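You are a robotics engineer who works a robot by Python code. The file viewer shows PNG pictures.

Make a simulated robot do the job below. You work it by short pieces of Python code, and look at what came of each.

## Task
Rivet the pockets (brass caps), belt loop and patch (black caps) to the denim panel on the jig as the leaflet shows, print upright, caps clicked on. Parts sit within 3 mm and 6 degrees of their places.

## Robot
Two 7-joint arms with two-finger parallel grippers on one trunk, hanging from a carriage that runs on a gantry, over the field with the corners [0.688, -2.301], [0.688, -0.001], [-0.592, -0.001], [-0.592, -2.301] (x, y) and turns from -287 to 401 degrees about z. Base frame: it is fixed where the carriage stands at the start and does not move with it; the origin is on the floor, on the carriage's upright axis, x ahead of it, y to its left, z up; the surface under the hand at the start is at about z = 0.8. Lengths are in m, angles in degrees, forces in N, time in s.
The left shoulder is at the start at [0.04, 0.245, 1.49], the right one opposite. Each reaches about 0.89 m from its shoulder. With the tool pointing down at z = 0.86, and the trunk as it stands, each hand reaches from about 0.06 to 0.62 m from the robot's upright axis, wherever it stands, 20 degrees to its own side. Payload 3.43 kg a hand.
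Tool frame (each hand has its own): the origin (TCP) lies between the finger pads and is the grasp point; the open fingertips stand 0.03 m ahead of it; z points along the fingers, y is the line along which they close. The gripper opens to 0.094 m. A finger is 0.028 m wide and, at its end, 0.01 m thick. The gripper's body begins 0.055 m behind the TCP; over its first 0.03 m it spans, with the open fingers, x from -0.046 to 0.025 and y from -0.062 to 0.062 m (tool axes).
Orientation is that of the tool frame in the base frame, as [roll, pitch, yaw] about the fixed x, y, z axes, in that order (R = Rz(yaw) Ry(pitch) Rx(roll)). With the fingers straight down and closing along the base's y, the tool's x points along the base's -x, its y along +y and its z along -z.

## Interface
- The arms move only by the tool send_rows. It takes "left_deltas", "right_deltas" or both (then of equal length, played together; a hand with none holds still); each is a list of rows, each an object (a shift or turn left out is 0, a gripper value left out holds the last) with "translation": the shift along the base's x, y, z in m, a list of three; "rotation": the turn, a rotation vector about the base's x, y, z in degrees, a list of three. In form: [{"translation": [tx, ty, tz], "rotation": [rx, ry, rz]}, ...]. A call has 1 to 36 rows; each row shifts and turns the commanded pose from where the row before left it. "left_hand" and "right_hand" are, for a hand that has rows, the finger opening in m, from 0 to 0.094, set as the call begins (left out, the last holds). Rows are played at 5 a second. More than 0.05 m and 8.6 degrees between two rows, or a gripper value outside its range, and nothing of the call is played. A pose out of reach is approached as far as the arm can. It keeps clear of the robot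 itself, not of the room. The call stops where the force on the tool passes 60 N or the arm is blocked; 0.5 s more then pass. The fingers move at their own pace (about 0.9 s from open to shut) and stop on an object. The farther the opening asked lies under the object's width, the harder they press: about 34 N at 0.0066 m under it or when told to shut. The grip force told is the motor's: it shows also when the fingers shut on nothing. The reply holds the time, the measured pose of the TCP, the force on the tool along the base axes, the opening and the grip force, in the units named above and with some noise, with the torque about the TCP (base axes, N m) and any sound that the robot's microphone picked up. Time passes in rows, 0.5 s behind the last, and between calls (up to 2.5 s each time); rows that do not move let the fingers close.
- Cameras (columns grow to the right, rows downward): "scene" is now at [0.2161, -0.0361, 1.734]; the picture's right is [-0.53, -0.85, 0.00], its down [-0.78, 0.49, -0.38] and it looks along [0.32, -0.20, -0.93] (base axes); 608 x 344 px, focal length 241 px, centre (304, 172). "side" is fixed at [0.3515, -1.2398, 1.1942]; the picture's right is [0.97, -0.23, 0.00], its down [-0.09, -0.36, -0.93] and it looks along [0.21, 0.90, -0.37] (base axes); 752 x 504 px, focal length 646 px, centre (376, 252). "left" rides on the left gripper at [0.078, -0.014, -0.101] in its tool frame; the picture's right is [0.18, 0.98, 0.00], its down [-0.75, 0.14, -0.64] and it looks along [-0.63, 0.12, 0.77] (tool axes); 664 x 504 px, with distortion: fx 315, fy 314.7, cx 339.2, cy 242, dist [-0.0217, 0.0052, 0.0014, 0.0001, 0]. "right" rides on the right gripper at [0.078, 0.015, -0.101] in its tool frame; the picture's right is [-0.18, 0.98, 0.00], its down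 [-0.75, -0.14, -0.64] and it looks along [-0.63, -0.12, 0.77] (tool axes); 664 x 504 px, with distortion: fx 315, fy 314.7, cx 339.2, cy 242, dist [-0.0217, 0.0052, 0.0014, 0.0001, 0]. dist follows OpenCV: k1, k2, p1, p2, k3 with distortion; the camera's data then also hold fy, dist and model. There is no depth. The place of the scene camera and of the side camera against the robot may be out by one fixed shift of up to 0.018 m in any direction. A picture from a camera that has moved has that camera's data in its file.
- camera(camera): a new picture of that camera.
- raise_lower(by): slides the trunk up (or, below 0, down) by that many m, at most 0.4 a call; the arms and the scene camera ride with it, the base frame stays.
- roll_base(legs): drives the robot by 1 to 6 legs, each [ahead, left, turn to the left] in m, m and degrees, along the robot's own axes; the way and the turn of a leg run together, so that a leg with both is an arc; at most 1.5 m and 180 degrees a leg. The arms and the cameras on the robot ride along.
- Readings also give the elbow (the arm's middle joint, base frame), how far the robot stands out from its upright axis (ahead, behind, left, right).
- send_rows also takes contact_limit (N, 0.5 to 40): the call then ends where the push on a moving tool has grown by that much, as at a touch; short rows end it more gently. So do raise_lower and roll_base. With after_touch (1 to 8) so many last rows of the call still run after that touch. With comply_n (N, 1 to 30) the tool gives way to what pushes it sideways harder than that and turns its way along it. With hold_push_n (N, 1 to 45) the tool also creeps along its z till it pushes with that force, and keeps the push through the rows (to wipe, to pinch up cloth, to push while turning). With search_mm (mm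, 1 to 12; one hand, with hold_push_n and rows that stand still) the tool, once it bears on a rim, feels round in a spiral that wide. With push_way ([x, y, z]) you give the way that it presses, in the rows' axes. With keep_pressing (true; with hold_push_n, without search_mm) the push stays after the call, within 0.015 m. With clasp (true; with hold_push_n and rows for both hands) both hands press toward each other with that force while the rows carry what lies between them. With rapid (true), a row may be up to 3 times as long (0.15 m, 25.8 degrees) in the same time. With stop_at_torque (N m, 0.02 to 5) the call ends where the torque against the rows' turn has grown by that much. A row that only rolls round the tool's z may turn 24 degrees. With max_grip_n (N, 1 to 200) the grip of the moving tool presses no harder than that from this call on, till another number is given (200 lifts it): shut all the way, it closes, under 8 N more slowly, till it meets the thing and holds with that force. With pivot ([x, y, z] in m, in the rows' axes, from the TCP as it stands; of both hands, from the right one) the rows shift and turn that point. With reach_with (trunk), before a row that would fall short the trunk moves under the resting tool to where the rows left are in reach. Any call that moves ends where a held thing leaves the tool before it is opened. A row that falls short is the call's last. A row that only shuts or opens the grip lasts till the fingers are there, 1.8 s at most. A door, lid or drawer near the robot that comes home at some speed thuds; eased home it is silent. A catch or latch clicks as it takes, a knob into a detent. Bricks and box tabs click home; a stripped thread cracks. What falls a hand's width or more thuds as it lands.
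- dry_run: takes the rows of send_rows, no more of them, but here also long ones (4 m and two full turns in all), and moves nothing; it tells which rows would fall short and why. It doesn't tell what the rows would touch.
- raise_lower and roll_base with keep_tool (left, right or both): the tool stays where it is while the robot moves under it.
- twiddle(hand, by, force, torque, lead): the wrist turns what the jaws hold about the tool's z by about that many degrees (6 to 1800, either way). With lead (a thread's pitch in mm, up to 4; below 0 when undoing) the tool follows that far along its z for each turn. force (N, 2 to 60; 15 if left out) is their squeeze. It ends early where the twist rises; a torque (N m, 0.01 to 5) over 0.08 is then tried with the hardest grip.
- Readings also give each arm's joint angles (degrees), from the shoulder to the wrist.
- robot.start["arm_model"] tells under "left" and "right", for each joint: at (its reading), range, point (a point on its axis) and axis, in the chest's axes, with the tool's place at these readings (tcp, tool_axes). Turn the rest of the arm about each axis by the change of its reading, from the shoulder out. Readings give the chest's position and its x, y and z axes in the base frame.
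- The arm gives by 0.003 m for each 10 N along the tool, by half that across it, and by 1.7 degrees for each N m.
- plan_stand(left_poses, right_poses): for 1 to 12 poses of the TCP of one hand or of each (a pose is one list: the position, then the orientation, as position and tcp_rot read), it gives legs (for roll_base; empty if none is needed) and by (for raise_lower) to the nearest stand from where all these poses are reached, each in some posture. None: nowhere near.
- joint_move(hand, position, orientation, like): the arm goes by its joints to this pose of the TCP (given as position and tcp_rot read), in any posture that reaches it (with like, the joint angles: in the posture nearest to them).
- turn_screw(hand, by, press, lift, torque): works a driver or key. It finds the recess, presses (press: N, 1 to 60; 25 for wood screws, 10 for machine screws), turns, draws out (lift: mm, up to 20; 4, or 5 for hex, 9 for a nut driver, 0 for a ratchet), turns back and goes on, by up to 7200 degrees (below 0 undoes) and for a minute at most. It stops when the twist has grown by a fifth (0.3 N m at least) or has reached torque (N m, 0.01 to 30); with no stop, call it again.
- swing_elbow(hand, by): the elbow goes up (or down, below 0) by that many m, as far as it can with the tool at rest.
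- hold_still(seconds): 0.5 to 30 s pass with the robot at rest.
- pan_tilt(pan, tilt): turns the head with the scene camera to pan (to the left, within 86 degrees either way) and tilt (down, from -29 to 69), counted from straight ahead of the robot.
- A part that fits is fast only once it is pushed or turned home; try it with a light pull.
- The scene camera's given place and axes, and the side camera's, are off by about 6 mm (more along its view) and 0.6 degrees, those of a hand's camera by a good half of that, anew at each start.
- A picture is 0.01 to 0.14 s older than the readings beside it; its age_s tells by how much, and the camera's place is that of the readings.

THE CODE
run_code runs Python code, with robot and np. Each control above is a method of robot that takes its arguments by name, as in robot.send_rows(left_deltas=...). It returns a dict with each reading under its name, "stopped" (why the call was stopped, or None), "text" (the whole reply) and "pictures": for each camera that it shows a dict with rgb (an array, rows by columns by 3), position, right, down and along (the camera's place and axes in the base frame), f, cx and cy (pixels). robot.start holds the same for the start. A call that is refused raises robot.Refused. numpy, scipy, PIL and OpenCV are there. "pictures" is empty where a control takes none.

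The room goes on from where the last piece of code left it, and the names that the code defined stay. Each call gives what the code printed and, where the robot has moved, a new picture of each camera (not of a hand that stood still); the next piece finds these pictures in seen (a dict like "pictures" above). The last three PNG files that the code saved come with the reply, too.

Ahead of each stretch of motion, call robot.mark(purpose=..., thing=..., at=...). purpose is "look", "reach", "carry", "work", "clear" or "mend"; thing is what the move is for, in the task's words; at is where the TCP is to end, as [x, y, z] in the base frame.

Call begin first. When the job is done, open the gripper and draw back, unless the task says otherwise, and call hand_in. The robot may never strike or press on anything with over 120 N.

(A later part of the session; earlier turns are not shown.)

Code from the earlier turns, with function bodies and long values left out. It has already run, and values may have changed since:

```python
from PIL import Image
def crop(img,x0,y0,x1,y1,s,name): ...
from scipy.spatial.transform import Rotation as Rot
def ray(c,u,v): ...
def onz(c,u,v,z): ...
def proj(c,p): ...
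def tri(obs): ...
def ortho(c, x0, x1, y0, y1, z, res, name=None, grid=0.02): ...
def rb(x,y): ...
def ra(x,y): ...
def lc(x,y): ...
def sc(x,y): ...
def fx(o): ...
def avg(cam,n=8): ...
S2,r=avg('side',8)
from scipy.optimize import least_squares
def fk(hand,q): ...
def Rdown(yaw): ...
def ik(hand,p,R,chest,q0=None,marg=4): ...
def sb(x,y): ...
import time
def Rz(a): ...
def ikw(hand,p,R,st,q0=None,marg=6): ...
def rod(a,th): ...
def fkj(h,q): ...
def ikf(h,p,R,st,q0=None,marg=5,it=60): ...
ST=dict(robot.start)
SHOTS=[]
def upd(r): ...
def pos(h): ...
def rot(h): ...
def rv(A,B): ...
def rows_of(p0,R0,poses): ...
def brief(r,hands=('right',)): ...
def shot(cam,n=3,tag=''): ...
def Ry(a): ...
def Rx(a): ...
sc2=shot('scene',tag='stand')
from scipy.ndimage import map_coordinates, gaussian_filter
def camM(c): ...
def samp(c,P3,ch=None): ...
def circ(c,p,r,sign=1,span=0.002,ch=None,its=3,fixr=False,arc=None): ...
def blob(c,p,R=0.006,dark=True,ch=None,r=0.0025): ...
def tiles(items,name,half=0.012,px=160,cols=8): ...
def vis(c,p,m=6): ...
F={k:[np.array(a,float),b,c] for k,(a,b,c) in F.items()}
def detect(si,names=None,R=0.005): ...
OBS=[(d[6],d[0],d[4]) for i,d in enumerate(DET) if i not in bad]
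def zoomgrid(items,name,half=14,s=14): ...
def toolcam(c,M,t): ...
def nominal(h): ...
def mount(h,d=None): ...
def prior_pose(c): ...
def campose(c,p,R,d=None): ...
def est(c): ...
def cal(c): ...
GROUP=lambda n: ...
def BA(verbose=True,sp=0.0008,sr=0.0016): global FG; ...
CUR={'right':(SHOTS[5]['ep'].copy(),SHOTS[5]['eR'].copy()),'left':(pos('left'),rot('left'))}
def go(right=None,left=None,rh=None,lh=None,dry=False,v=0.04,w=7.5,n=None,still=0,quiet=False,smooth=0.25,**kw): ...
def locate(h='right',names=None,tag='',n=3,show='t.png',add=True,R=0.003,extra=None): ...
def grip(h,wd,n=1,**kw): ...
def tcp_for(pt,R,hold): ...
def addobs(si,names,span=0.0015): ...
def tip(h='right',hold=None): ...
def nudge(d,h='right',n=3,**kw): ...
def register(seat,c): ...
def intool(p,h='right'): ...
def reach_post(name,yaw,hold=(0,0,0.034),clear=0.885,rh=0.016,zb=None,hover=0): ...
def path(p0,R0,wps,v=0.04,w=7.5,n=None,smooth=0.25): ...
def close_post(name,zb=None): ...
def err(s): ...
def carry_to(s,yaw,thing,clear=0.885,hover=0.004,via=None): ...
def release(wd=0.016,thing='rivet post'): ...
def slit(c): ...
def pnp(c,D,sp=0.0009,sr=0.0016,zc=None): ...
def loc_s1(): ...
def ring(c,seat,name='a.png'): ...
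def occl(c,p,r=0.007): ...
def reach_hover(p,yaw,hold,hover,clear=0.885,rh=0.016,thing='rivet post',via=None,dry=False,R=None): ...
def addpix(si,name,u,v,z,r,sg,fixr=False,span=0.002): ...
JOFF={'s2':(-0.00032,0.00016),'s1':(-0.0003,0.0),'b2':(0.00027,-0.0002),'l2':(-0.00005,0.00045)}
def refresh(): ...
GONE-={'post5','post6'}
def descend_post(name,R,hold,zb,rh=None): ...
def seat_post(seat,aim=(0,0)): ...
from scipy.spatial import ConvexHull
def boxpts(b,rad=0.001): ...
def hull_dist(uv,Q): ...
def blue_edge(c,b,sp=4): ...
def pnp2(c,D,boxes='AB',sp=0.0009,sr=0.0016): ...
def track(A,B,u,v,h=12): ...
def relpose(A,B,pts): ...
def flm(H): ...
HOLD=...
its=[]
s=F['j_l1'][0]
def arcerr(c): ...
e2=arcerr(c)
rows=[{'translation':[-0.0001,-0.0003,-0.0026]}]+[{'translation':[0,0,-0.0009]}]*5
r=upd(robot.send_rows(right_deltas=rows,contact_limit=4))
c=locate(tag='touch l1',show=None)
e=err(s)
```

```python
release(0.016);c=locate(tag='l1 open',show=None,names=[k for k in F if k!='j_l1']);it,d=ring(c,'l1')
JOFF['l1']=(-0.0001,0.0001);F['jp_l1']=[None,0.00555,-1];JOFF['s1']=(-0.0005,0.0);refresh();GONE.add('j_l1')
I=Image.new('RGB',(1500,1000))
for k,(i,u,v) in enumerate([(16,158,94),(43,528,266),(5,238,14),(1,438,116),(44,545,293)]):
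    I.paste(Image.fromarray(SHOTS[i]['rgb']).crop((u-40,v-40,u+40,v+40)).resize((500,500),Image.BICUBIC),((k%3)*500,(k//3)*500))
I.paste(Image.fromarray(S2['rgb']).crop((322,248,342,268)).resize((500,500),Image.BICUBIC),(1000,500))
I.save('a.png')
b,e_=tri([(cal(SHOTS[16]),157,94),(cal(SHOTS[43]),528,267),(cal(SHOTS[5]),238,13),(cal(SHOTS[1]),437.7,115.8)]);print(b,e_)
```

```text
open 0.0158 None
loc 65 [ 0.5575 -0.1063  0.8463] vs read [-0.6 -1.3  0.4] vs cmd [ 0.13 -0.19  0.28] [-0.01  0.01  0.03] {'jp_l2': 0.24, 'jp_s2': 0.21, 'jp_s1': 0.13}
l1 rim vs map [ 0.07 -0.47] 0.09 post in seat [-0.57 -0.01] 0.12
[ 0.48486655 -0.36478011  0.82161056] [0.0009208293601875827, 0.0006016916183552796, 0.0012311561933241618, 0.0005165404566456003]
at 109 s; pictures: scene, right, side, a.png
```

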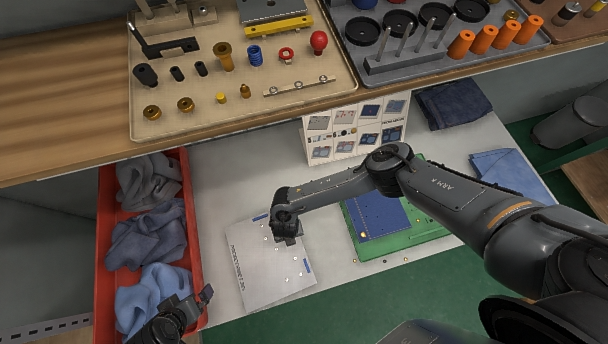

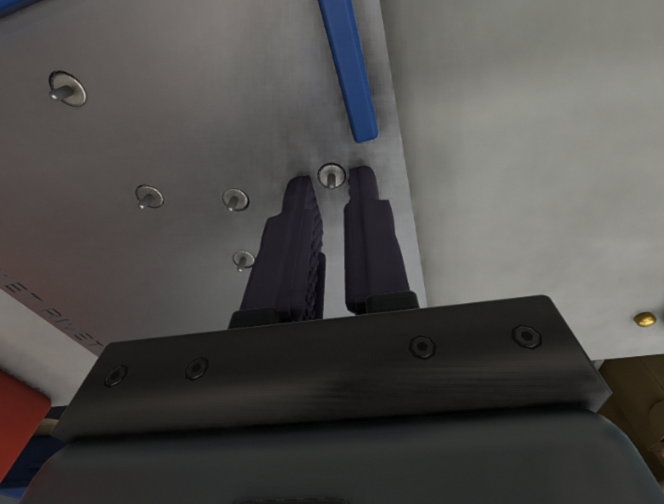

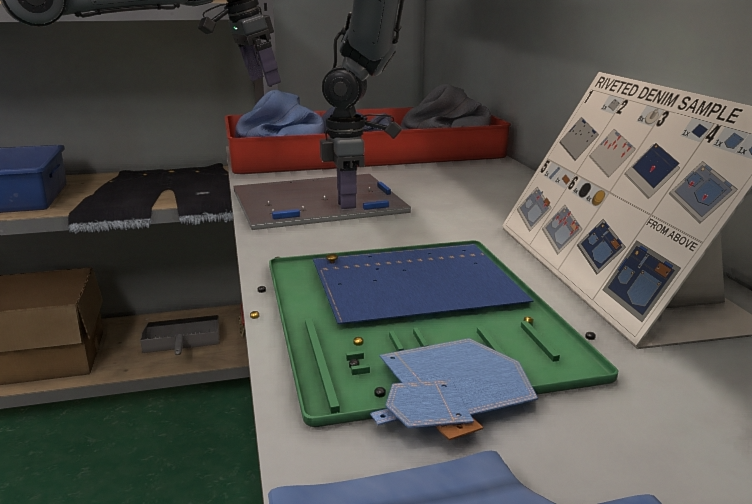

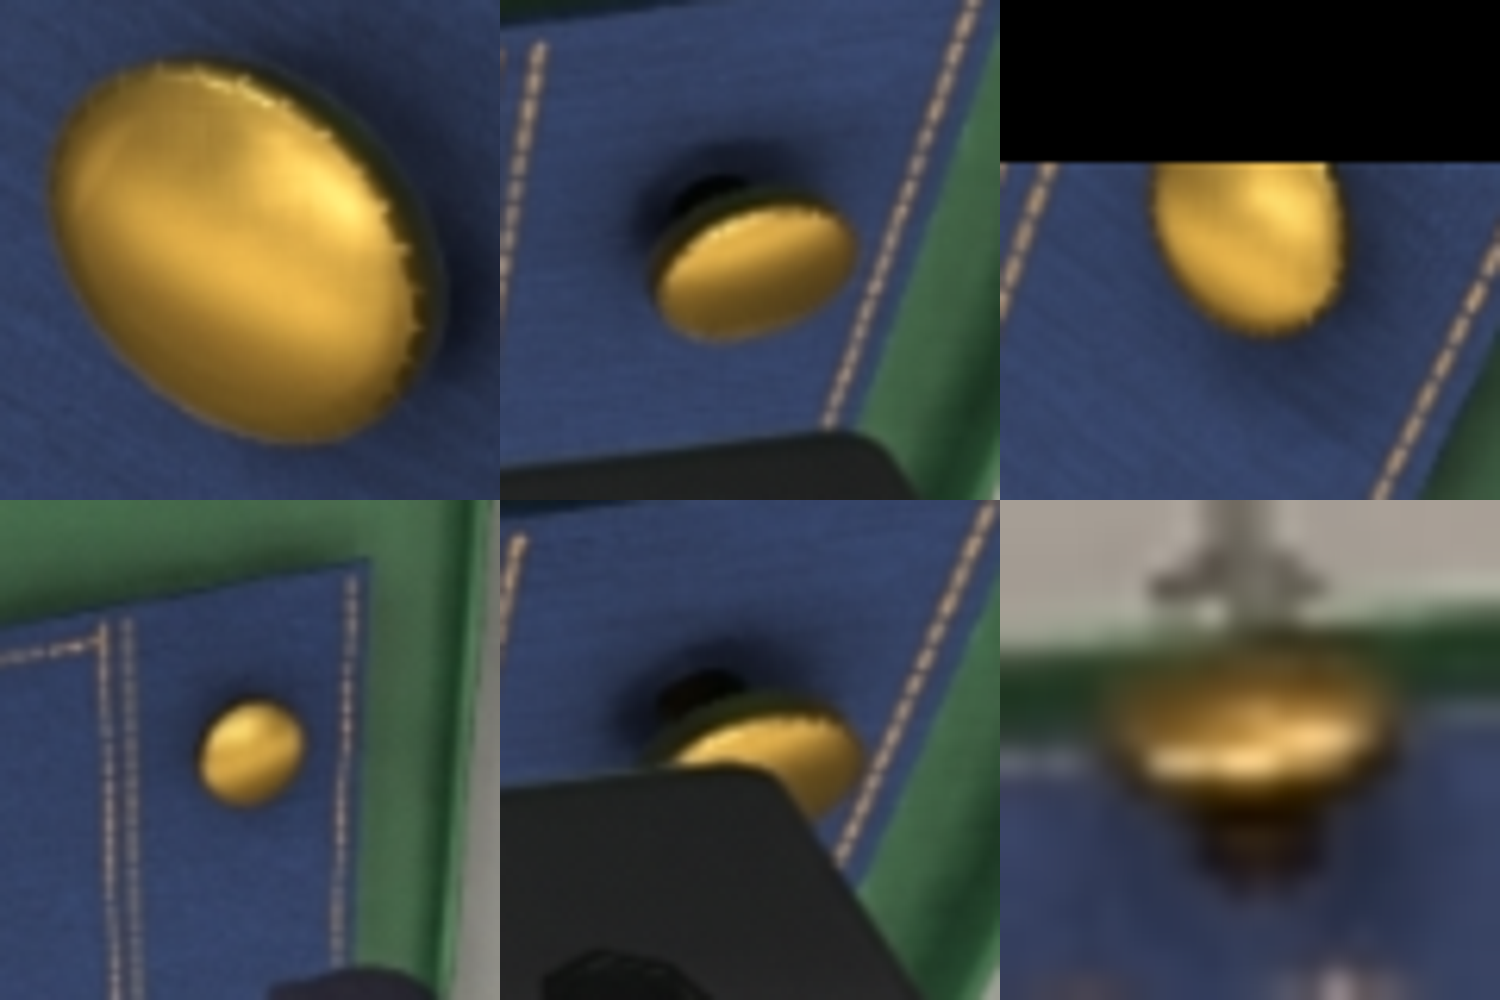

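```python
tiles([it],'a.png',half=0.01,px=500,cols=1)
OBS[:]=[o for o in OBS if o[0] not in(11,13,37,38,39,40,49,50,61,63)]
t=time.time();BA(2);print(time.time()-t);CUR['right']=(c['ep'].copy(),c['eR'].copy())
for k in JOFF: print(k,np.round((F['jp_'+k][0]-F['j_'+k][0])*1e3,2),np.round(np.array(JOFF[k])*1e3,2))
KEYS=['s1','s2','l1','l2','b1','b2','p1','p2']
def rigid2(A,B):
    a,b=A.mean(0),B.mean(0);A0,B0=A-a,B-b;ang=np.arctan2((A0[:,0]*B0[:,1]-A0[:,1]*B0[:,0]).sum(),(A0*B0).sum());R=np.array([[np.cos(ang),-np.sin(ang)],[np.sin(ang),np.cos(ang)]]);return ang,R,b-R@a
A=np.array([F['ph_'+k][0][:2] for k in KEYS]);B=np.array([F['j_'+k][0][:2] for k in KEYS])
ang,R2d,t2=rigid2(A,B);print(np.degrees(ang),np.round((A@R2d.T+t2-B)*1e3,2))
```

```text
0 left start 14 d [0.  0.1 0.3] [0.02 0.02 0.01] rms 0.07 p [ 0.4624 -0.0196  1.1179]
1 right start 17 d [ 0.2 -0.2  0.5] [-0.    0.   -0.04] rms 0.07 p [ 0.4292 -0.4661  1.08  ]
2 right pre-base 13 d [-0.1  0.5 -0.1] [ 0.03  0.07 -0.02] rms 0.05 p [ 0.5115 -0.2817  0.9507]
5 right post-base 12 d [-0.5  0.3 -0.3] [0.03 0.05 0.01] rms 0.05 p [ 0.5067 -0.2805  0.9508]
7 right over post1 6 d [-0.4  0.8 -0. ] [ 0.06  0.01 -0.07] rms 0.04 p [ 0.5332 -0.2535  0.8529]
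8 right at post1 4 d [-0.1  0.4 -0.2] [ 0.02 -0.02 -0.02] rms 0.05 p [ 0.5343 -0.2536  0.8341]
9 right gripped post1 4 d [ 0.1  0.5 -0.2] [ 0.01 -0.01 -0.03] rms 0.03 p [ 0.5347 -0.2538  0.8341]
10 right over l2 3 d [ 0.2  0.  -1. ] [ 0.01  0.   -0.03] rms 0.04 p [ 0.5644 -0.0599  0.8501]
14 right l2 touch 2 d [-0.3 -0.  -0.3] [ 0.01  0.01 -0.03] rms 0.03 p [ 0.563  -0.0573  0.8438]
15 right l2 released 2 d [-0.3  0.6 -0.2] [ 0.01  0.01 -0.01] rms 0.02 p [ 0.5669 -0.0617  0.8798]
16 right at post2 3 d [-0.  -0.4  0. ] [-0.03 -0.03  0.05] rms 0.04 p [ 0.4948 -0.2907  0.832 ]
17 right gripped post2 4 d [ 0.4 -0.2  0.4] [-0.05 -0.12  0.06] rms 0.07 p [ 0.496  -0.2907  0.8348]
18 right over rivet post 2 to its jig seat 3 d [ 0.2  0.8 -0. ] [ 0.01 -0.01  0.02] rms 0.04 p [ 0.5742 -0.018   0.8503]
20 right touch s2 3 d [-0.2  0.1  0. ] [ 0.01 -0.    0.01] rms 0.03 p [ 0.5725 -0.017   0.8447]
29 right over rivet post 4 to its jig seat 3 d [0.3 0.4 0.2] [0.   0.   0.01] rms 0.02 p [ 0.4163 -0.0586  0.8496]
33 right touch b2 3 d [ 0.1 -0.3  0.1] [-0.    0.    0.03] rms 0.02 p [ 0.4152 -0.0569  0.8439]
34 right over post5 12 d [ 0.7 -0.2 -0. ] [0.05 0.03 0.05] rms 0.06 p [ 0.4503 -0.5885  0.8632]
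35 right at post5 5 d [0.2 0.2 0.4] [-0.07 -0.01 -0.03] rms 0.05 p [ 0.4514 -0.5891  0.8386]
36 right gripped post5 6 d [0.5 0.4 0.2] [-0.06 -0.02 -0.05] rms 0.05 p [ 0.451  -0.5889  0.8384]
43 right over post6 3 d [ 0.3  0.1 -0.3] [0.02 0.01 0.01] rms 0.01 p [ 0.4124 -0.4669  0.8594]
44 right at post6 1 d [-0.3 -0.2 -0. ] [-0.    0.   -0.03] rms 0.01 p [ 0.4121 -0.466   0.8379]
45 right gripped post6 1 d [-0.3 -0.2  0. ] [-0.    0.   -0.03] rms 0.01 p [ 0.4122 -0.466   0.8379]
46 right over rivet post 6 to its jig seat 3 d [-0.3  0.3  0.8] [ 0.   -0.03  0.06] rms 0.04 p [ 0.4824 -0.097   0.8526]
48 right touch p1 3 d [ 0.3 -0.9 -0.2] [-0.01 -0.04  0.05] rms 0.04 p [ 0.4809 -0.0976  0.8435]
51 right p1 open 2 d [ 0.6  0.1 -1. ] [-0.02 -0.02  0.02] rms 0.06 p [ 0.482  -0.097   0.8435]
52 right over post8 4 d [ 0.1 -0.6 -0.1] [ 0.01  0.   -0.02] rms 0.03 p [ 0.4226 -0.7697  0.8646]
53 right at post8 2 d [ 0.4 -0.9  0.2] [-0.01 -0.   -0.01] rms 0.04 p [ 0.4233 -0.7681  0.8347]
54 right gripped post8 3 d [-0.3  0.1  0. ] [-0.   -0.01 -0.01] rms 0.03 p [ 0.4234 -0.7681  0.8355]
55 right over rivet post 7 to its jig seat 5 d [-0.1 -0.3  0.8] [ 0.01  0.01 -0.04] rms 0.06 p [ 0.5264 -0.0393  0.8518]
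57 right touch b1 5 d [-0.1 -0.4  0.4] [-0.01  0.04 -0.06] rms 0.09 p [ 0.5252 -0.0387  0.8447]
58 right b1 open 4 d [-0.1 -0.4  0.4] [-0.03  0.05 -0.05] rms 0.05 p [ 0.5252 -0.0388  0.8446]
59 right over post7 4 d [-0.2  0.4  0.3] [-0.   -0.01  0.06] rms 0.10 p [ 0.6641 -0.6241  0.8617]
60 right at post7 3 d [-1.   0.1 -0.9] [-0.04 -0.02  0.01] rms 0.02 p [ 0.6647 -0.623   0.8395]
62 right over rivet post 8 to its jig seat 4 d [ 0.3 -0.4 -0.1] [-0.01 -0.02 -0.01] rms 0.05 p [ 0.5596 -0.1068  0.8526]
64 right touch l1 4 d [-0.2 -0.3 -0. ] [-0.01 -0.    0.02] rms 0.04 p [ 0.5578 -0.1053  0.846 ]
65 right l1 open 3 d [-0.2 -0.4  0.1] [-0.   -0.02  0.02] rms 0.05 p [ 0.5579 -0.1053  0.846 ]
mountR [-0.97  2.07  5.66  0.06  1.27 -4.37] [0.24 0.15 0.94 0.85 0.75 0.66] L [-0.42  1.35 -3.54  2.03  4.8   0.68] fg [ 0.82 14.   -0.27] cost 45.8 723
bigh1 [ 0.5012 -0.6543  0.8175] [0.4  0.38 1.01]
j_b1 [ 0.5253 -0.0469  0.8113] [0.25 0.25 0.98]
j_b2 [ 0.4156 -0.0565  0.8114] [0.28 0.31 0.98]
j_l1 [ 0.5675 -0.1055  0.8114] [0.25 0.22 0.98]
j_l2 [ 0.5634 -0.0578  0.8114] [0.42 0.37 0.98]
j_p1 [ 0.4751 -0.1036  0.8113] [0.25 0.23 0.98]
j_p2 [ 0.4193 -0.1084  0.8114] [0.25 0.25 0.98]
j_s1 [ 0.6228 -0.0132  0.8114] [0.54 0.43 0.98]
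j_s2 [ 0.5728 -0.0177  0.8114] [0.32 0.32 0.98]
jp_b1 [ 0.525  -0.0468  0.8109] [0.31 0.29 0.99]
jp_b2 [ 0.4155 -0.057   0.8109] [0.34 0.28 0.99]
jp_l2 [ 0.5633 -0.0573  0.8108] [0.24 0.24 0.98]
jp_p2 [ 0.4196 -0.1086  0.8109] [0.33 0.25 0.99]
jp_s1 [ 0.622  -0.013   0.8109] [0.33 0.33 0.99]
jp_s2 [ 0.5723 -0.0173  0.8109] [0.27 0.31 0.99]
looph1 [ 0.4667 -0.7481  0.814 ] [0.32 0.37 0.97]
path1 [ 0.5303 -0.7842  0.8172] [18.82  9.41 21.4 ]
ph_b1 [ 0.5816 -0.4179  0.8131] [0.25 0.23 0.97]
ph_b2 [ 0.6916 -0.418   0.8131] [0.37 0.27 0.98]
ph_l1 [ 0.5446 -0.3559  0.8132] [0.24 0.22 0.98]
ph_l2 [ 0.5447 -0.4039  0.8131] [0.24 0.22 0.97]
ph_p1 [ 0.6367 -0.3659  0.8131] [0.29 0.23 0.98]
ph_p2 [ 0.6927 -0.366   0.8131] [0.33 0.24 0.98]
ph_s1 [ 0.4816 -0.4428  0.8131] [0.26 0.27 0.98]
ph_s2 [ 0.5316 -0.4429  0.8132] [0.28 0.25 0.98]
post1 [ 0.5343 -0.2528  0.8008] [0.27 0.26 1.01]
post2 [ 0.496  -0.2911  0.8007] [0.22 0.23 1.  ]
post3 [ 0.4227 -0.2248  0.8008] [0.22 0.3  1.01]
post5 [ 0.4512 -0.5889  0.8047] [0.43 0.33 1.22]
post6 [ 0.4035 -0.4669  0.8045] [0.25 0.29 1.04]
post7 [ 0.6737 -0.623   0.8052] [12.08  3.16 27.29]
post8 [ 0.4229 -0.7757  0.8008] [0.46 0.48 1.01]
smh1 [ 0.537  -0.7214  0.8192] [0.32 0.35 0.97]
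smh2 [ 0.534  -0.7713  0.8203] [0.34 0.36 0.97]
17.006719827651978
s2 [-0.58  0.35 -0.51] [-0.32  0.16]
s1 [-0.79  0.17 -0.44] [-0.5  0. ]
b2 [-0.08 -0.52 -0.47] [ 0.  -0.2]
l2 [-0.1   0.49 -0.51] [0.   0.35]
p2 [ 0.26 -0.19 -0.48] [0.45 0.05]
p1 [-0.18 -0.42 -0.1 ] [0.2  0.12]
b1 [-0.3   0.14 -0.47] [0.1 0.2]
l1 [-0.41 -0.48 -0.11] [-0.1  0.1]
-174.94657163961435 [[-0.09 -0.09]
 [ 0.08  0.05]
 [ 0.06 -0.02]
 [-0.02  0.13]
 [ 0.01 -0.01]
 [ 0.11 -0.06]
 [-0.07  0.02]
 [-0.08 -0.02]]
at 109 s; pictures: a.png
```

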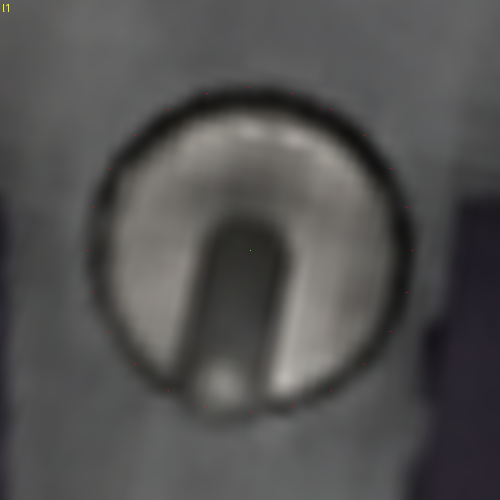

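```python
zp=F['ph_l2'][0][2];zj=F['j_l1'][0][2];ZT=F['post3'][0][2]-0.001;ZF=ZT+0.004
JOFF.update(s1=(-0.0006,0.0001),s2=(-0.00045,0.00025),l1=(-0.00035,0),l2=(-0.00005,0.0004),b1=(-0.0001,0.0002),b2=(0,-0.0003),p1=(0.0002,0.0001),p2=(0.0004,-0.00005))
for k in('p1','l1'): F['jp_'+k][0]=F['j_'+k][0]+np.r_[JOFF[k],-0.0005]
cs=[onz(cal(SHOTS[43]),216,266,zp),onz(cal(SHOTS[43]),571,218,zp),onz(cal(SHOTS[59]),150,96,zp),onz(cal(SHOTS[36]),416,207,zp),onz(cal(SHOTS[16]),263,57,zp),onz(cal(SHOTS[5]),163.5,257,zp)]
print(np.round(cs,4))
BTN,e_=tri([(cal(SHOTS[16]),158.5,93),(cal(SHOTS[43]),528,266),(cal(SHOTS[1]),437.7,115.8)]);print(BTN,e_)
PC=np.array([0.5875,-0.446,zp]);d=(PC-BTN)[:2];psi=np.degrees(np.arctan2(d[0],-d[1]));print(d,psi)
st=(0.2153,-0.1523,1.49,15.6)
Bf=np.r_[R2d@BTN[:2]+t2,0];print('final button',Bf)
q=np.array(ST['right_joint angles'])
for f in np.linspace(0,1,6):
    p=np.r_[BTN[:2]*(1-f)+Bf[:2]*f,0.885];q,e_=ikf('right',p,Rdown(psi+185.05*f),st,q);print(np.round(q),round(e_,1),np.round(Rz(15.6)@fkj('right',q)[3][3]+st[:3],3))
reach_hover(np.r_[BTN[:2],zp],psi,(0,0,0.030),0.025,clear=0.885,dry=True)
```

```text
[[ 0.4573 -0.5512  0.8131]
 [ 0.458  -0.3427  0.8131]
 [ 0.718  -0.5532  0.8131]
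 [ 0.4593 -0.5527  0.8131]
 [ 0.4586 -0.3429  0.8131]
 [ 0.7174 -0.345   0.8131]]
[ 0.48414909 -0.36457935  0.82137718] [0.00027985745129079407, 0.0005425443290118106, 0.00039023228953567784]
[ 0.10335091 -0.08142065] 51.768686947945085
final button [ 0.62709238 -0.09146357  0.        ]
[ 11.  58. -69. 109. -44. -46.  76.] 0.0 [ 0.442 -0.628  1.294]
[ 21.  50. -74. 105. -53. -47.  48.] 0.0 [ 0.476 -0.584  1.268]
[ 32.  41. -81.  98. -58. -44.  20.] 0.0 [ 0.518 -0.531  1.259]
[ 41.  32. -88.  90. -61. -40. -11.] 0.0 [ 0.554 -0.472  1.261]
[ 47.  22. -92.  79. -62. -35. -46.] 0.0 [ 0.576 -0.412  1.268]
[ 51.  12. -94.  66. -62. -29. -84.] 0.0 [ 0.583 -0.348  1.276]
23 every row is in reach
at 109 s; pictures: scene, side
```

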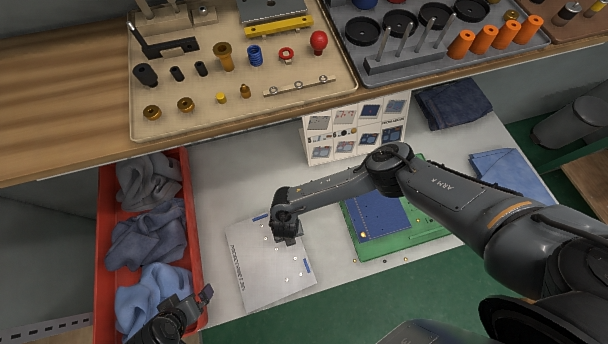

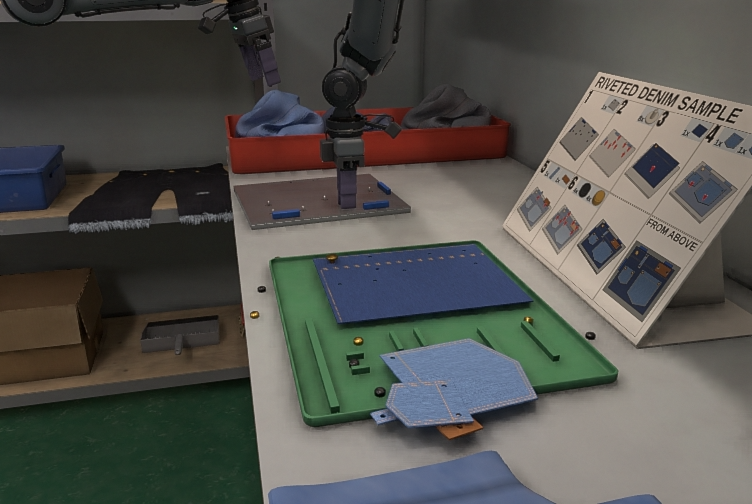

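```python
psi=51.3;HB=np.array([-0.006,0,0.030]);Bp=np.r_[BTN[:2],zp]
# rise clear of the post before the fingers widen
p0=CUR['right'][0];R=Rdown(psi);T=tcp_for(Bp,R,HB)
robot.mark(purpose='reach',thing='denim panel (by its button)',at=list(map(float,T)))
go(right=[(p0+[0,0,0.016],None),(p0+[-0.003,-0.012,0.038],None),(T+[0.005,0.02,0.042],R),(T+[0,0,0.018],R)],rh=0.028,v=0.042)
c=locate(tag='over button',n=4)
cc=cal(c);q,r2,e2=circ(cc,BTN,0.009,-1,span=0.002,ch=(1,0,-1));print(q,r2,e2,np.round(intool(q)*1e3,2))
tiles([(cc,q,r2,'btn')],'a.png',half=0.025,px=500,cols=1)
```

```text
right t 114.1 p [0.4809, -0.3693, 0.8606] rot [-179.8, -0.3, -128.7] F [0.1, -0.7, -0.1] w 0.0279 g 0.2 q [14.3, 57.1, -75.6, 105.2, -38.4, -44.6, 74.6]
   read-cmd [ 0.5 -0.  -0.5] [-0.36  0.03  0.  ] elbow [0.4473, -0.6194, 1.2886]
loc 66 [ 0.4814 -0.3685  0.8604] vs read [-0.2  0.6 -0.4] vs cmd [ 1.    0.79 -0.71] [-0.36 -0.01 -0.04] {'ph_s1': 0.07, 'ph_s2': 0.16, 'ph_l2': 0.12, 'ph_b1': 0.1, 'ph_b2': 0.18, 'jp_p2': 0.16}
[ 0.48546321 -0.36427537  0.82137718] 0.0089420677989299 0.06702663819123218 [-6.01 -0.38 39.02]
at 114 s; pictures: scene, right, side, t.png, a.png
```

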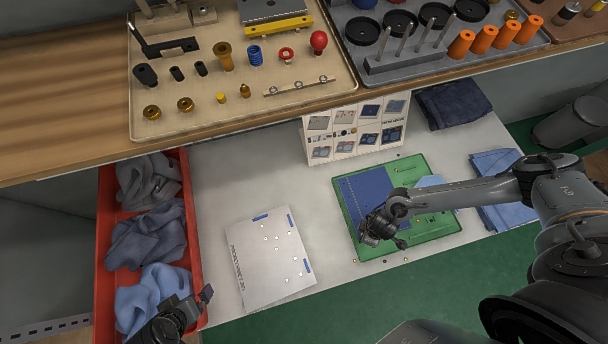

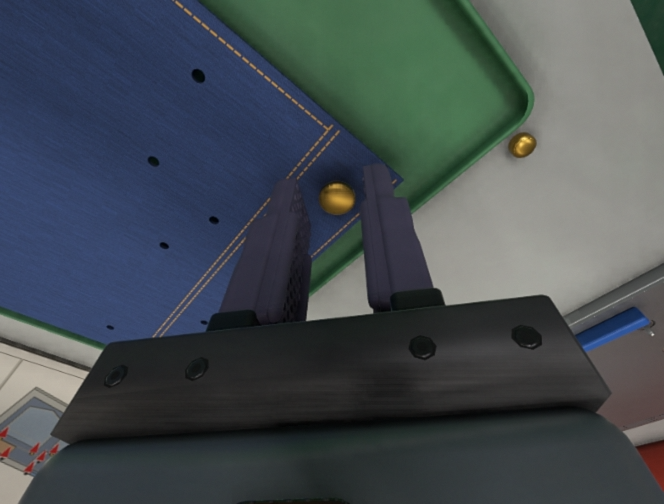

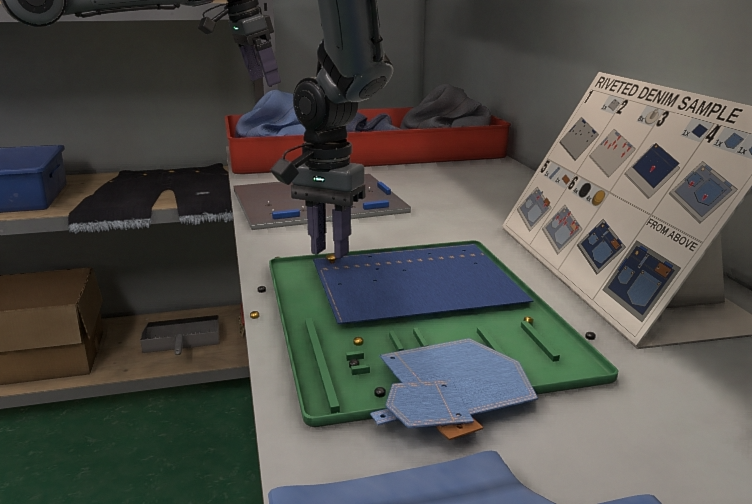

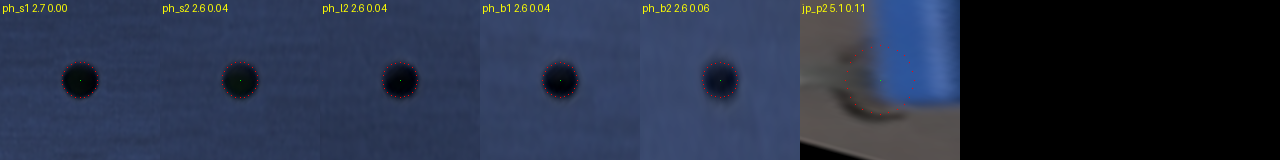

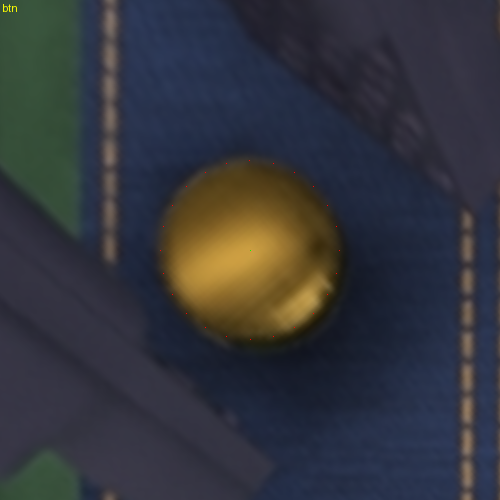

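```python
OBS[:]=[o for o in OBS if not(o[0]==66 and o[1]=='jp_p2')]
p0=CUR['right'][0];dz=p0[2]-(zp+0.030)
rows=[{'translation':[0.0001,-0.0001,-(dz-0.002)/3]}]*3+[{'translation':[0,0,-0.0008]}]*5
r=upd(robot.send_rows(right_deltas=rows,contact_limit=2.5));brief(r);CUR['right']=(pos('right'),rot('right'))
PH=['ph_'+k for k in KEYS]
c=locate(tag='touch panel',show=None,names=PH,add=False);print('tips over panel',c['ep'][2]-0.03-zp)
grip('right',0.0,max_grip_n=200)
c=locate(tag='gripped panel',names=PH,add=False)
```

```text
right t 115.9 p [0.4803, -0.3685, 0.845] rot [-179.8, -0.2, -128.7] F [-0.5, -0.3, 0.4] w 0.0279 g 0.1 q [14.9, 55.7, -77.9, 102.0, -35.3, -43.4, 72.5]
STOPPED stopped in row 7 (right hand): the force on the tool changed by as much as was asked; the commanded pose now lies on the row's line, as far along as the tool got
loc 67 [ 0.4803 -0.3696  0.8443] vs read [ 0.2 -0.8 -0.9] vs cmd [-0.02 -1.07 -0.72] [-0.01 -0.   -0.01] {'ph_s1': 0.09, 'ph_s2': 0.09, 'ph_l2': 0.09, 'ph_b1': 0.05}
tips over panel 0.0011383296471420001
right t 116.7 p [0.4802, -0.3686, 0.845] rot [-179.9, -0.2, -128.7] F [0.3, 0.2, -0.2] w 0.0164 g 34.3 q [14.8, 55.7, -77.8, 102.0, -35.3, -43.3, 72.5]
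loc 68 [ 0.4803 -0.3698  0.8442] vs read [ 0.3 -0.9 -1. ] vs cmd [ 0.07 -0.22 -0.07] [ 0.07  0.03 -0.09] {'ph_s1': 0.21, 'ph_s2': 0.13, 'ph_l2': 0.2, 'ph_b1': 0.09}
at 117 s; pictures: scene, right, side, t.png
```

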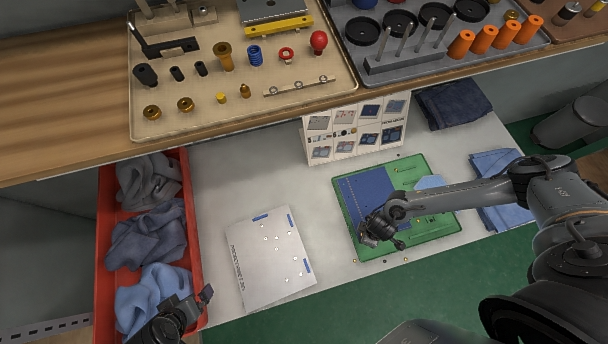

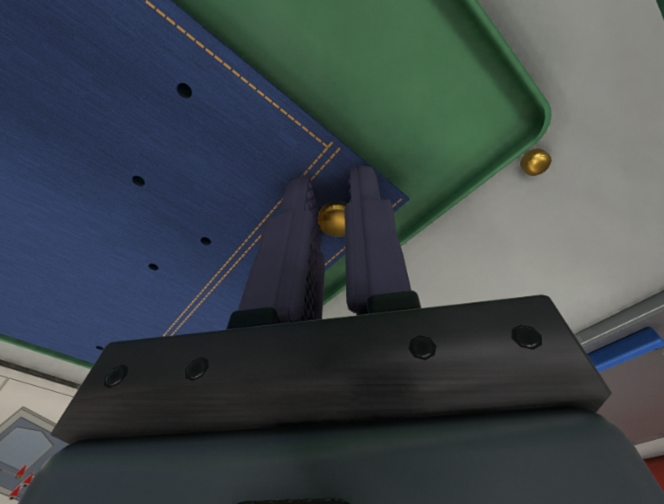

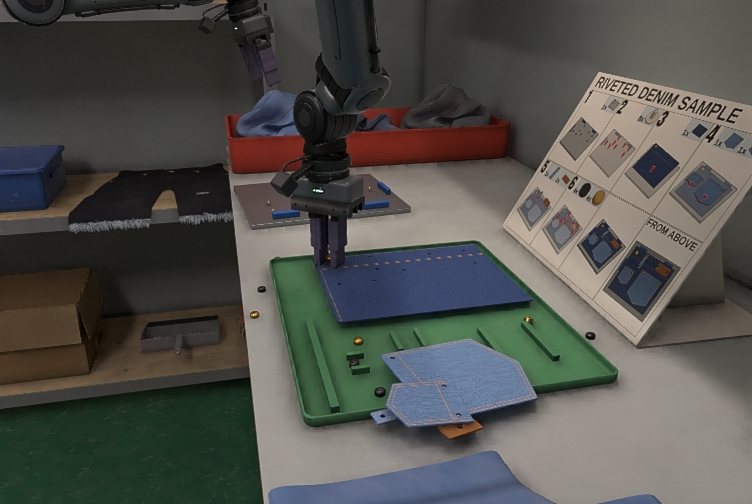

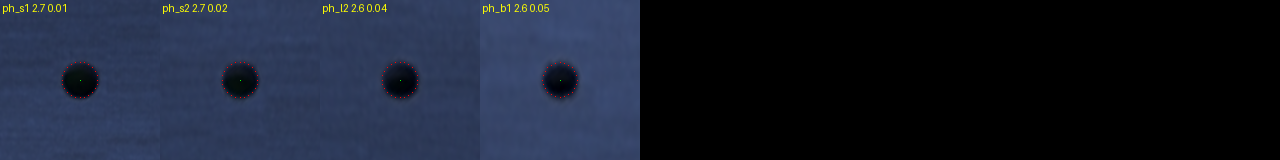

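```python
Bp=np.array([0.4848,-0.3645,zp]);PM={k:F['ph_'+k][0]-Bp for k in KEYS}
for k in PM:PM[k][2]=0
def partcam(c,Tp):
    """camera in the part frame; Tp=(t,R) of the part in the tool frame"""
    M,t=mount(c['cam']);return toolcam(c,Tp[1].T@M,Tp[1].T@(t-Tp[0]))
def part_pose(c,model,Tp,keys,r=0.0026,Rb=0.003,show='t.png',sign=1,wp=(0.01,0.05)):
    T0=Tp
    for it in range(2):
        pc=partcam(c,Tp);D=[]
        for k in keys:
            p=model[k]
            if it==0 and Rb:p=blob(pc,p,Rb,True,r=r)
            q,r2,e=circ(pc,p,r,sign,span=0.0012);D.append((k,q,r2,e,proj(pc,q)[0]))
        X=np.array([model[d[0]] for d in D]);U=np.array([d[4] for d in D])
        def f(x):
            x=x*1e-3;return np.r_[(proj(partcam(c,(T0[0]+x[:3],Rot.from_rotvec(x[3:]).as_matrix()@T0[1])),X)-U).ravel()/0.08,x[:3]/wp[0],x[3:]/wp[1]]
        s=least_squares(f,np.zeros(6));x=s.x*1e-3;Tp=(T0[0]+x[:3],Rot.from_rotvec(x[3:]).as_matrix()@T0[1])
    sd=np.sqrt(np.diag(np.linalg.inv(s.jac.T@s.jac)))
    print('part moved in tool',np.round(s.x[:3],2),'deg',np.round(np.degrees(x[3:]),2),'sd',np.round(sd[:3],2),np.round(np.degrees(sd[3:]*1e-3),2),'res',np.round(s.fun[:-6]*0.08,2))
    if show:tiles([(pc,d[1],d[2],f'{d[0]} {d[2]*1e3:.1f} {d[3]:.2f}') for d in D],show)
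    return Tp
TP0=(c['eR'].T@(Bp-c['ep']),c['eR'].T.copy());print(TP0[0])
TP=part_pose(c,PM,TP0,['s1','s2','l2','b1','b2'],show=None)
GONE|=set(PH)
T=np.r_[Bf[:2],zj+0.033]
robot.mark(purpose='carry',thing='denim panel onto the posts',at=list(map(float,T)))
p0=CUR['right'][0]
go(right=[(p0+[0,0,0.045],None)],v=0.015)
c=shot('right',4,'panel lifted');sd_=shot('side',4,'panel lifted')
TP1=part_pose(c,PM,TP,['s1','s2','l2','b1'],Rb=0.008)
print(ST['right_wrist_force'],ST['right_wrist_torque'])
```

```text
[-6.99758235e-03 -8.55597922e-05  3.10484527e-02]
part moved in tool [0.08 0.16 0.09] deg [0.18 0.27 0.01] sd [0.04 0.07 0.16] [0.08 0.1  0.02] res [ 0.14  0.03 -0.15 -0.04 -0.06 -0.03 -0.06  0.02  0.11  0.02]
right t 118.2 p [0.4811, -0.368, 0.8883] rot [-180.0, -0.3, -128.7] F [-0.5, 0.7, -0.3] w 0.0164 g 34.1 q [15.6, 59.8, -75.0, 110.7, -43.0, -45.5, 79.2]
   read-cmd [ 0.8  1.8 -0.9] [-0.02  0.19  0.1 ] elbow [0.4531, -0.6279, 1.3017]
part moved in tool [0.07 0.02 0.02] deg [-0.02 -0.05 -0.04] sd [0.04 0.1  0.27] [0.13 0.12 0.04] res [ 0.02  0.03 -0.06 -0.07 -0.   -0.    0.05  0.04]
[-0.5, 0.7, -0.3] [0.03, 0.11, 0.03]
at 118 s; pictures: scene, right, side, t.png
```

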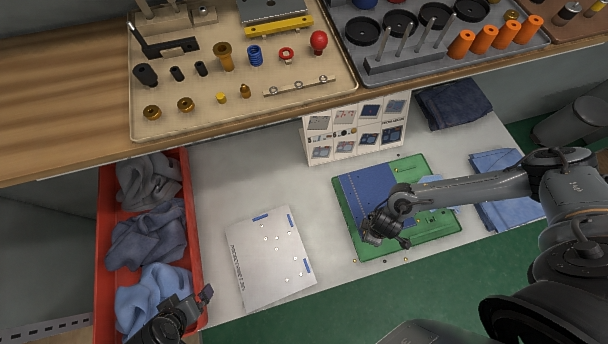

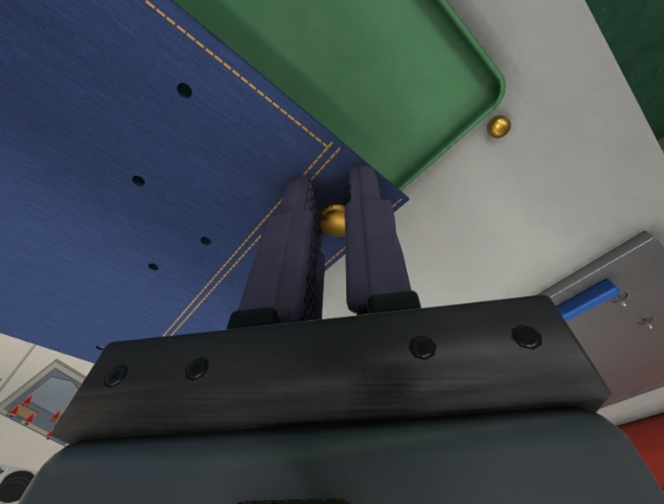

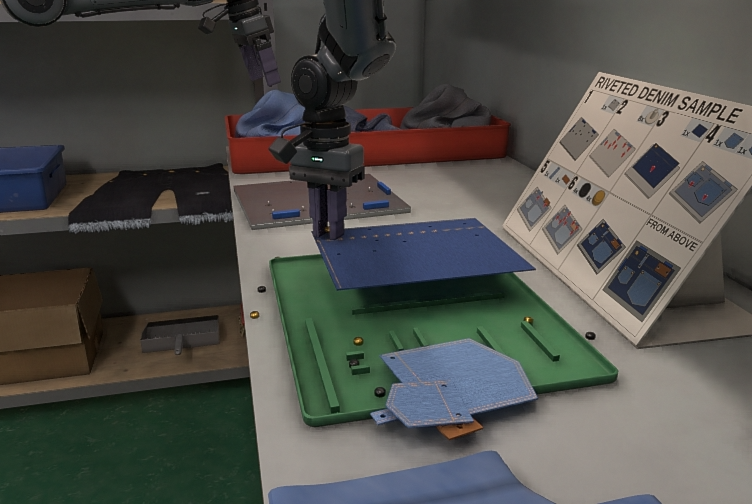

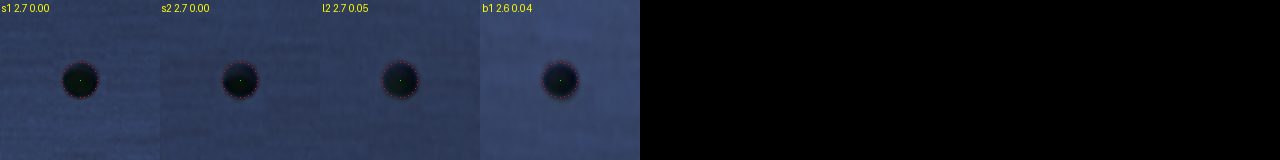

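```python
c21=[x for x in SHOTS if x['tag']=='at post4'][0];c21['ep'],c21['eR']=prior_pose(c21)
print('leaflet foot',np.round([onz(cal(c21),0,267,ZT),onz(cal(c21),178,328,ZT)],3))
print('bin',np.round([onz(sc2,u,v,0.885) for u,v in[(186,150),(197,240),(208,325)]],3))
TP=TP1;CUR['right']=prior_pose(c)
PCORN=np.array([[-0.0263,0.0217,0],[0.2333,0.0205,0],[0.2333,-0.1888,0],[-0.0263,-0.1882,0]])
def tool_for(po,Rp,Tp): R=Rp@Tp[1].T;return po-R@Tp[0],R
AF=185.05;Bf=np.r_[R2d@Bp[:2]+t2,zj+0.002];print(Bf)
way=[((0.475,-0.30),60),((0.50,-0.20),120),((0.535,-0.095),AF)]
W=[tool_for(np.r_[b,0.857],Rz(a),TP) for b,a in way]
PP=path(*CUR['right'],W,0.04,7.0);S=np.array([[p+R@(TP[0]+TP[1]@k) for k in PCORN] for p,R in PP])
print(len(PP));print(np.round(S[::3,2],3).tolist());print('max x',S[...,0].max(),'max y',S[...,1].max(),'min z',S[...,2].min())
go(right=W,w=7.0,dry=True)
```

```text
leaflet foot [[ 0.808 -0.357  0.8  ]
 [ 0.808 -0.254  0.8  ]]
bin [[0.991 0.192 0.885]
 [0.631 0.194 0.885]
 [0.371 0.193 0.885]]
[ 0.62645099 -0.09159995  0.81339574]
30
[[0.725, -0.54, 0.858], [0.768, -0.428, 0.857], [0.777, -0.298, 0.857], [0.749, -0.168, 0.857], [0.694, -0.044, 0.857], [0.612, 0.052, 0.857], [0.516, 0.11, 0.857], [0.418, 0.129, 0.857], [0.334, 0.109, 0.857], [0.29, 0.077, 0.857]]
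max x 0.778632700231519 max y 0.12856123756131826 min z 0.8567728259001274
30 every row is in reach
at 118 s; pictures: scene, side
```

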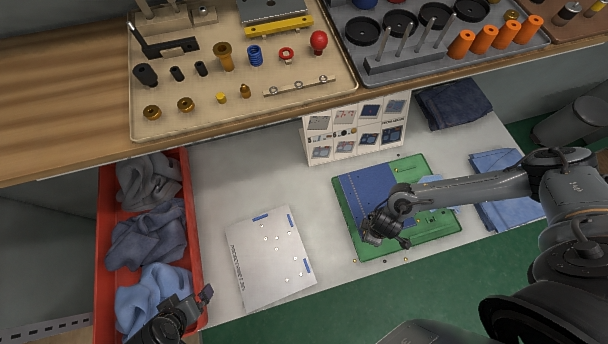

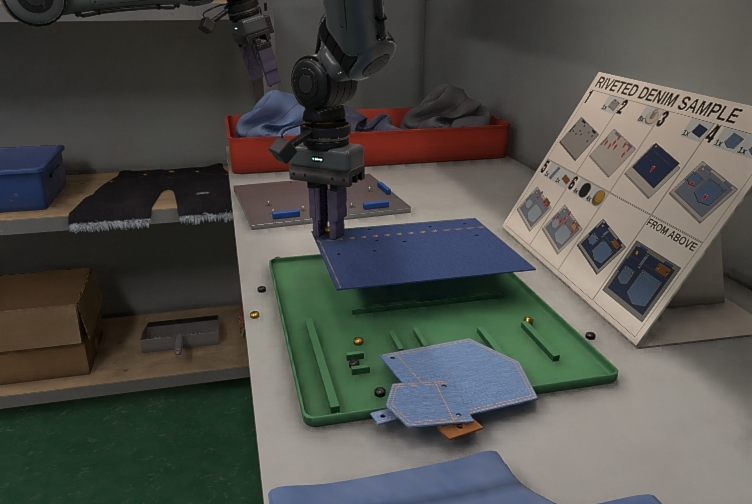

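```python
W[-1]=tool_for(np.r_[0.527,-0.097,0.846],Rz(AF),TP)
go(right=W,w=7.0)
JP=['jp_'+k for k in('s1','s2','l2','l1')]
c=locate(tag='panel on way',names=JP,n=5,show='a.png')
TP2=part_pose(c,PM,TP,['s1','s2','l2','b1'],Rb=0.005,show='b.png')
```

```text
right t 124.5 p [0.53, -0.0918, 0.878] rot [-180.0, 0.4, 56.1] F [-0.9, -0.5, 0.2] w 0.0164 g 33.6 q [53.1, 11.0, -107.6, 79.8, -58.7, -31.0, -64.7]
   read-cmd [-0.7 -0.6  0.8] [-0.27  0.21 -0.12] elbow [0.5801, -0.3441, 1.2809]
loc 71 [ 0.5309 -0.0919  0.8787] vs read [ 0.2 -0.4  0.2] vs cmd [ 0.15 -0.7   1.51] [-0.28  0.24 -0.02] {'jp_l2': 0.39, 'jp_l1': 0.49}
part moved in tool [-0.07 -0.09  0.34] deg [-0.03 -0.12  0.04] sd [0.04 0.1  0.27] [0.13 0.12 0.04] res [ 0.08 -0.   -0.11  0.   -0.13 -0.01  0.15  0.02]
at 125 s; pictures: scene, right, side, a.png, b.png
```

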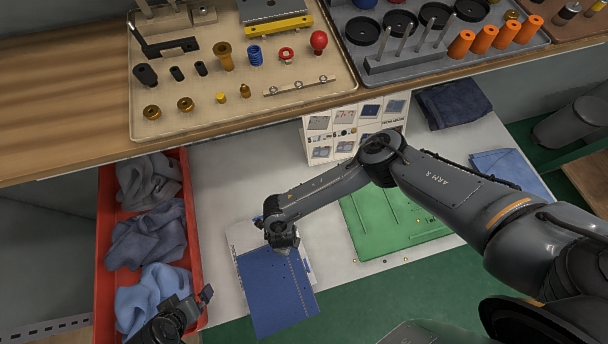

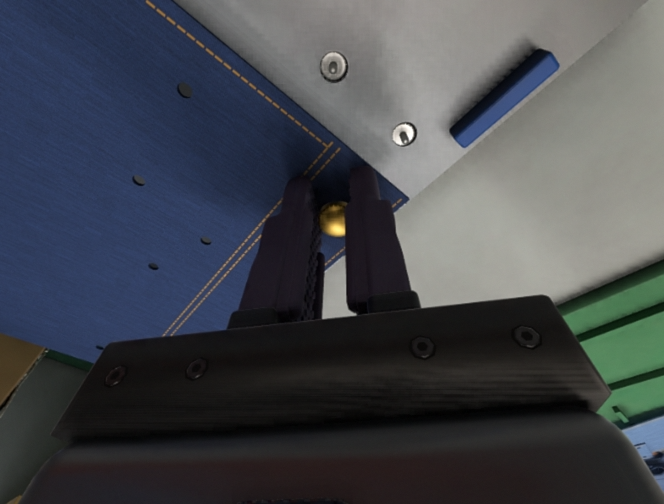

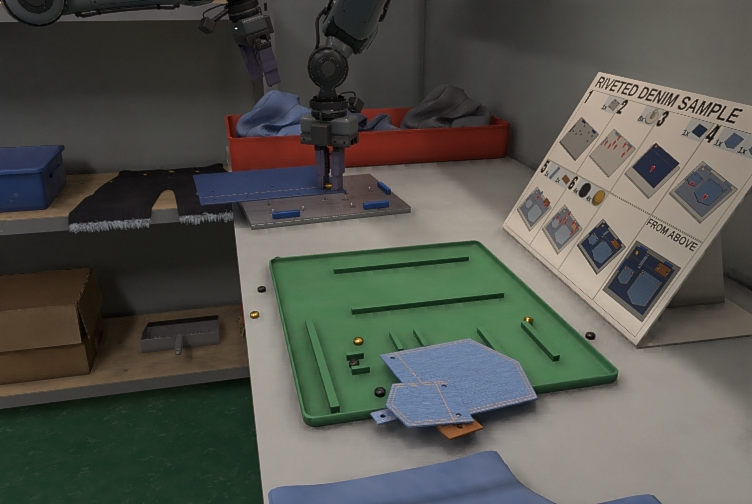

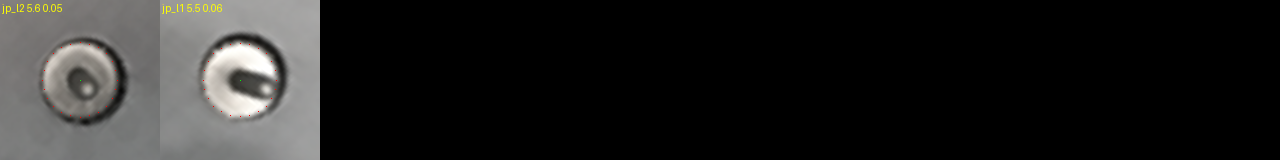

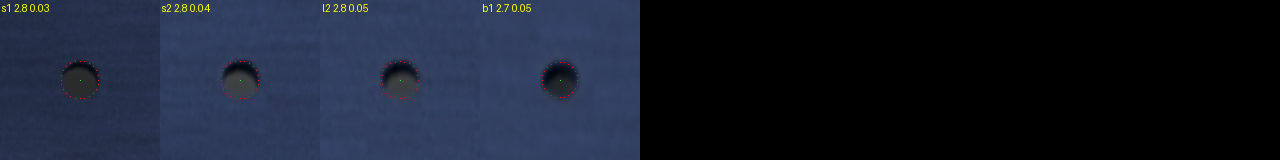

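```python
JA=np.radians(4.98);JX=np.array([np.cos(JA),np.sin(JA),0]);JY=np.array([-np.sin(JA),np.cos(JA),0]);JO=F['j_l1'][0].copy()
def J(a,b,z=0): return JO+np.multiply.outer(a,JX)+np.multiply.outer(b,JY)+np.multiply.outer(z,np.array([0,0,1.]))
def toJ(p): d=np.array(p)-JO;return np.stack([d@JX,d@JY,d[...,2]],-1)
for k in KEYS: print(k,np.round(toJ(F['j_'+k][0])*1e3,2))
dirs=np.array([[np.cos(a)*np.cos(b),np.sin(a)*np.cos(b),np.sin(b)] for a in np.radians(np.arange(0,360,22.5)) for b in np.radians([0,25,50,75])])
def rbox(b):
    ca,cb,La,Lb,H,rho=b;out=[]
    for sx in(-1,1):
        for sy in(-1,1):
            D=dirs[(dirs[:,0]*sx>=-1e-9)&(dirs[:,1]*sy>=-1e-9)];c0=np.array([ca+sx*(La/2-rho),cb+sy*(Lb/2-rho),H-rho])
            out.append(c0+rho*D);Db=D[D[:,2]==0];out.append(c0*[1,1,0]+[0,0,rho*0.5]+rho*Db)
    X=np.vstack(out);return J(X[:,0],X[:,1],X[:,2])
def blue_edge2(c,b,sp=3,mask=None):
    cc=cal(c);uv=proj(cc,rbox(b));H=ConvexHull(uv);V=uv[H.vertices];im=c['rgb'].astype(float);Q=[];chroma=(im[...,2]-im[...,0])/(im.sum(2)/3+10)
    for i in range(len(V)):
        A,B=V[i],V[(i+1)%len(V)];l=np.linalg.norm(B-A)
        if l<5:continue
        t=(B-A)/l;n=np.array([t[1],-t[0]])
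        for s in np.arange(1.5,l-1.5,1.5):
            rr=np.arange(-sp,sp,0.1);X=A+t*s+rr[:,None]*n
            if X.min()<2 or X[:,0].max()>661 or X[:,1].max()>501: continue
            ch=map_coordinates(chroma,[X[:,1],X[:,0]],order=1)
            if ch[0]<0.35 or ch[-1]>0.12: continue
            I=map_coordinates(im[...,0],[X[:,1],X[:,0]],order=3);G=np.gradient(gaussian_filter(I,3,mode='nearest'));k=G.argmax()
            if 4<k<len(rr)-5 and I[-1]-I[0]>20 and (mask is None or mask(X[k])):Q.append(X[k])
    return np.array(Q).reshape(-1,2)
print(np.round(toJ([[0.4406,-0.136,zj],[0.612,-0.121,zj],[0.6525,-0.02,zj]])*1e3,1))
ortho(cal(SHOTS[55]),0.55,0.70,-0.15,0.05,zj,0.0002,'a.png',grid=0.01)
ortho(cal(SHOTS[71]),0.55,0.70,-0.15,0.0,zj,0.0002,'b.png',grid=0.01)
```

```text
s1 [ 6.310e+01  8.709e+01 -4.000e-02]
s2 [ 1.291e+01  8.699e+01 -4.000e-02]
l1 [0. 0. 0.]
l2 [-1.000e-02  4.785e+01 -4.000e-02]
b1 [-3.701e+01  6.197e+01 -5.000e-02]
b2 [-1.4711e+02  6.1980e+01 -3.0000e-02]
p1 [-9.191e+01  9.910e+00 -7.000e-02]
p2 [-1.4793e+02  9.8900e+00 -4.0000e-02]
[[-129.1  -19.4    0. ]
 [  42.9  -19.3    0. ]
 [  92.1   77.8    0. ]]
at 125 s; pictures: a.png, b.png
```

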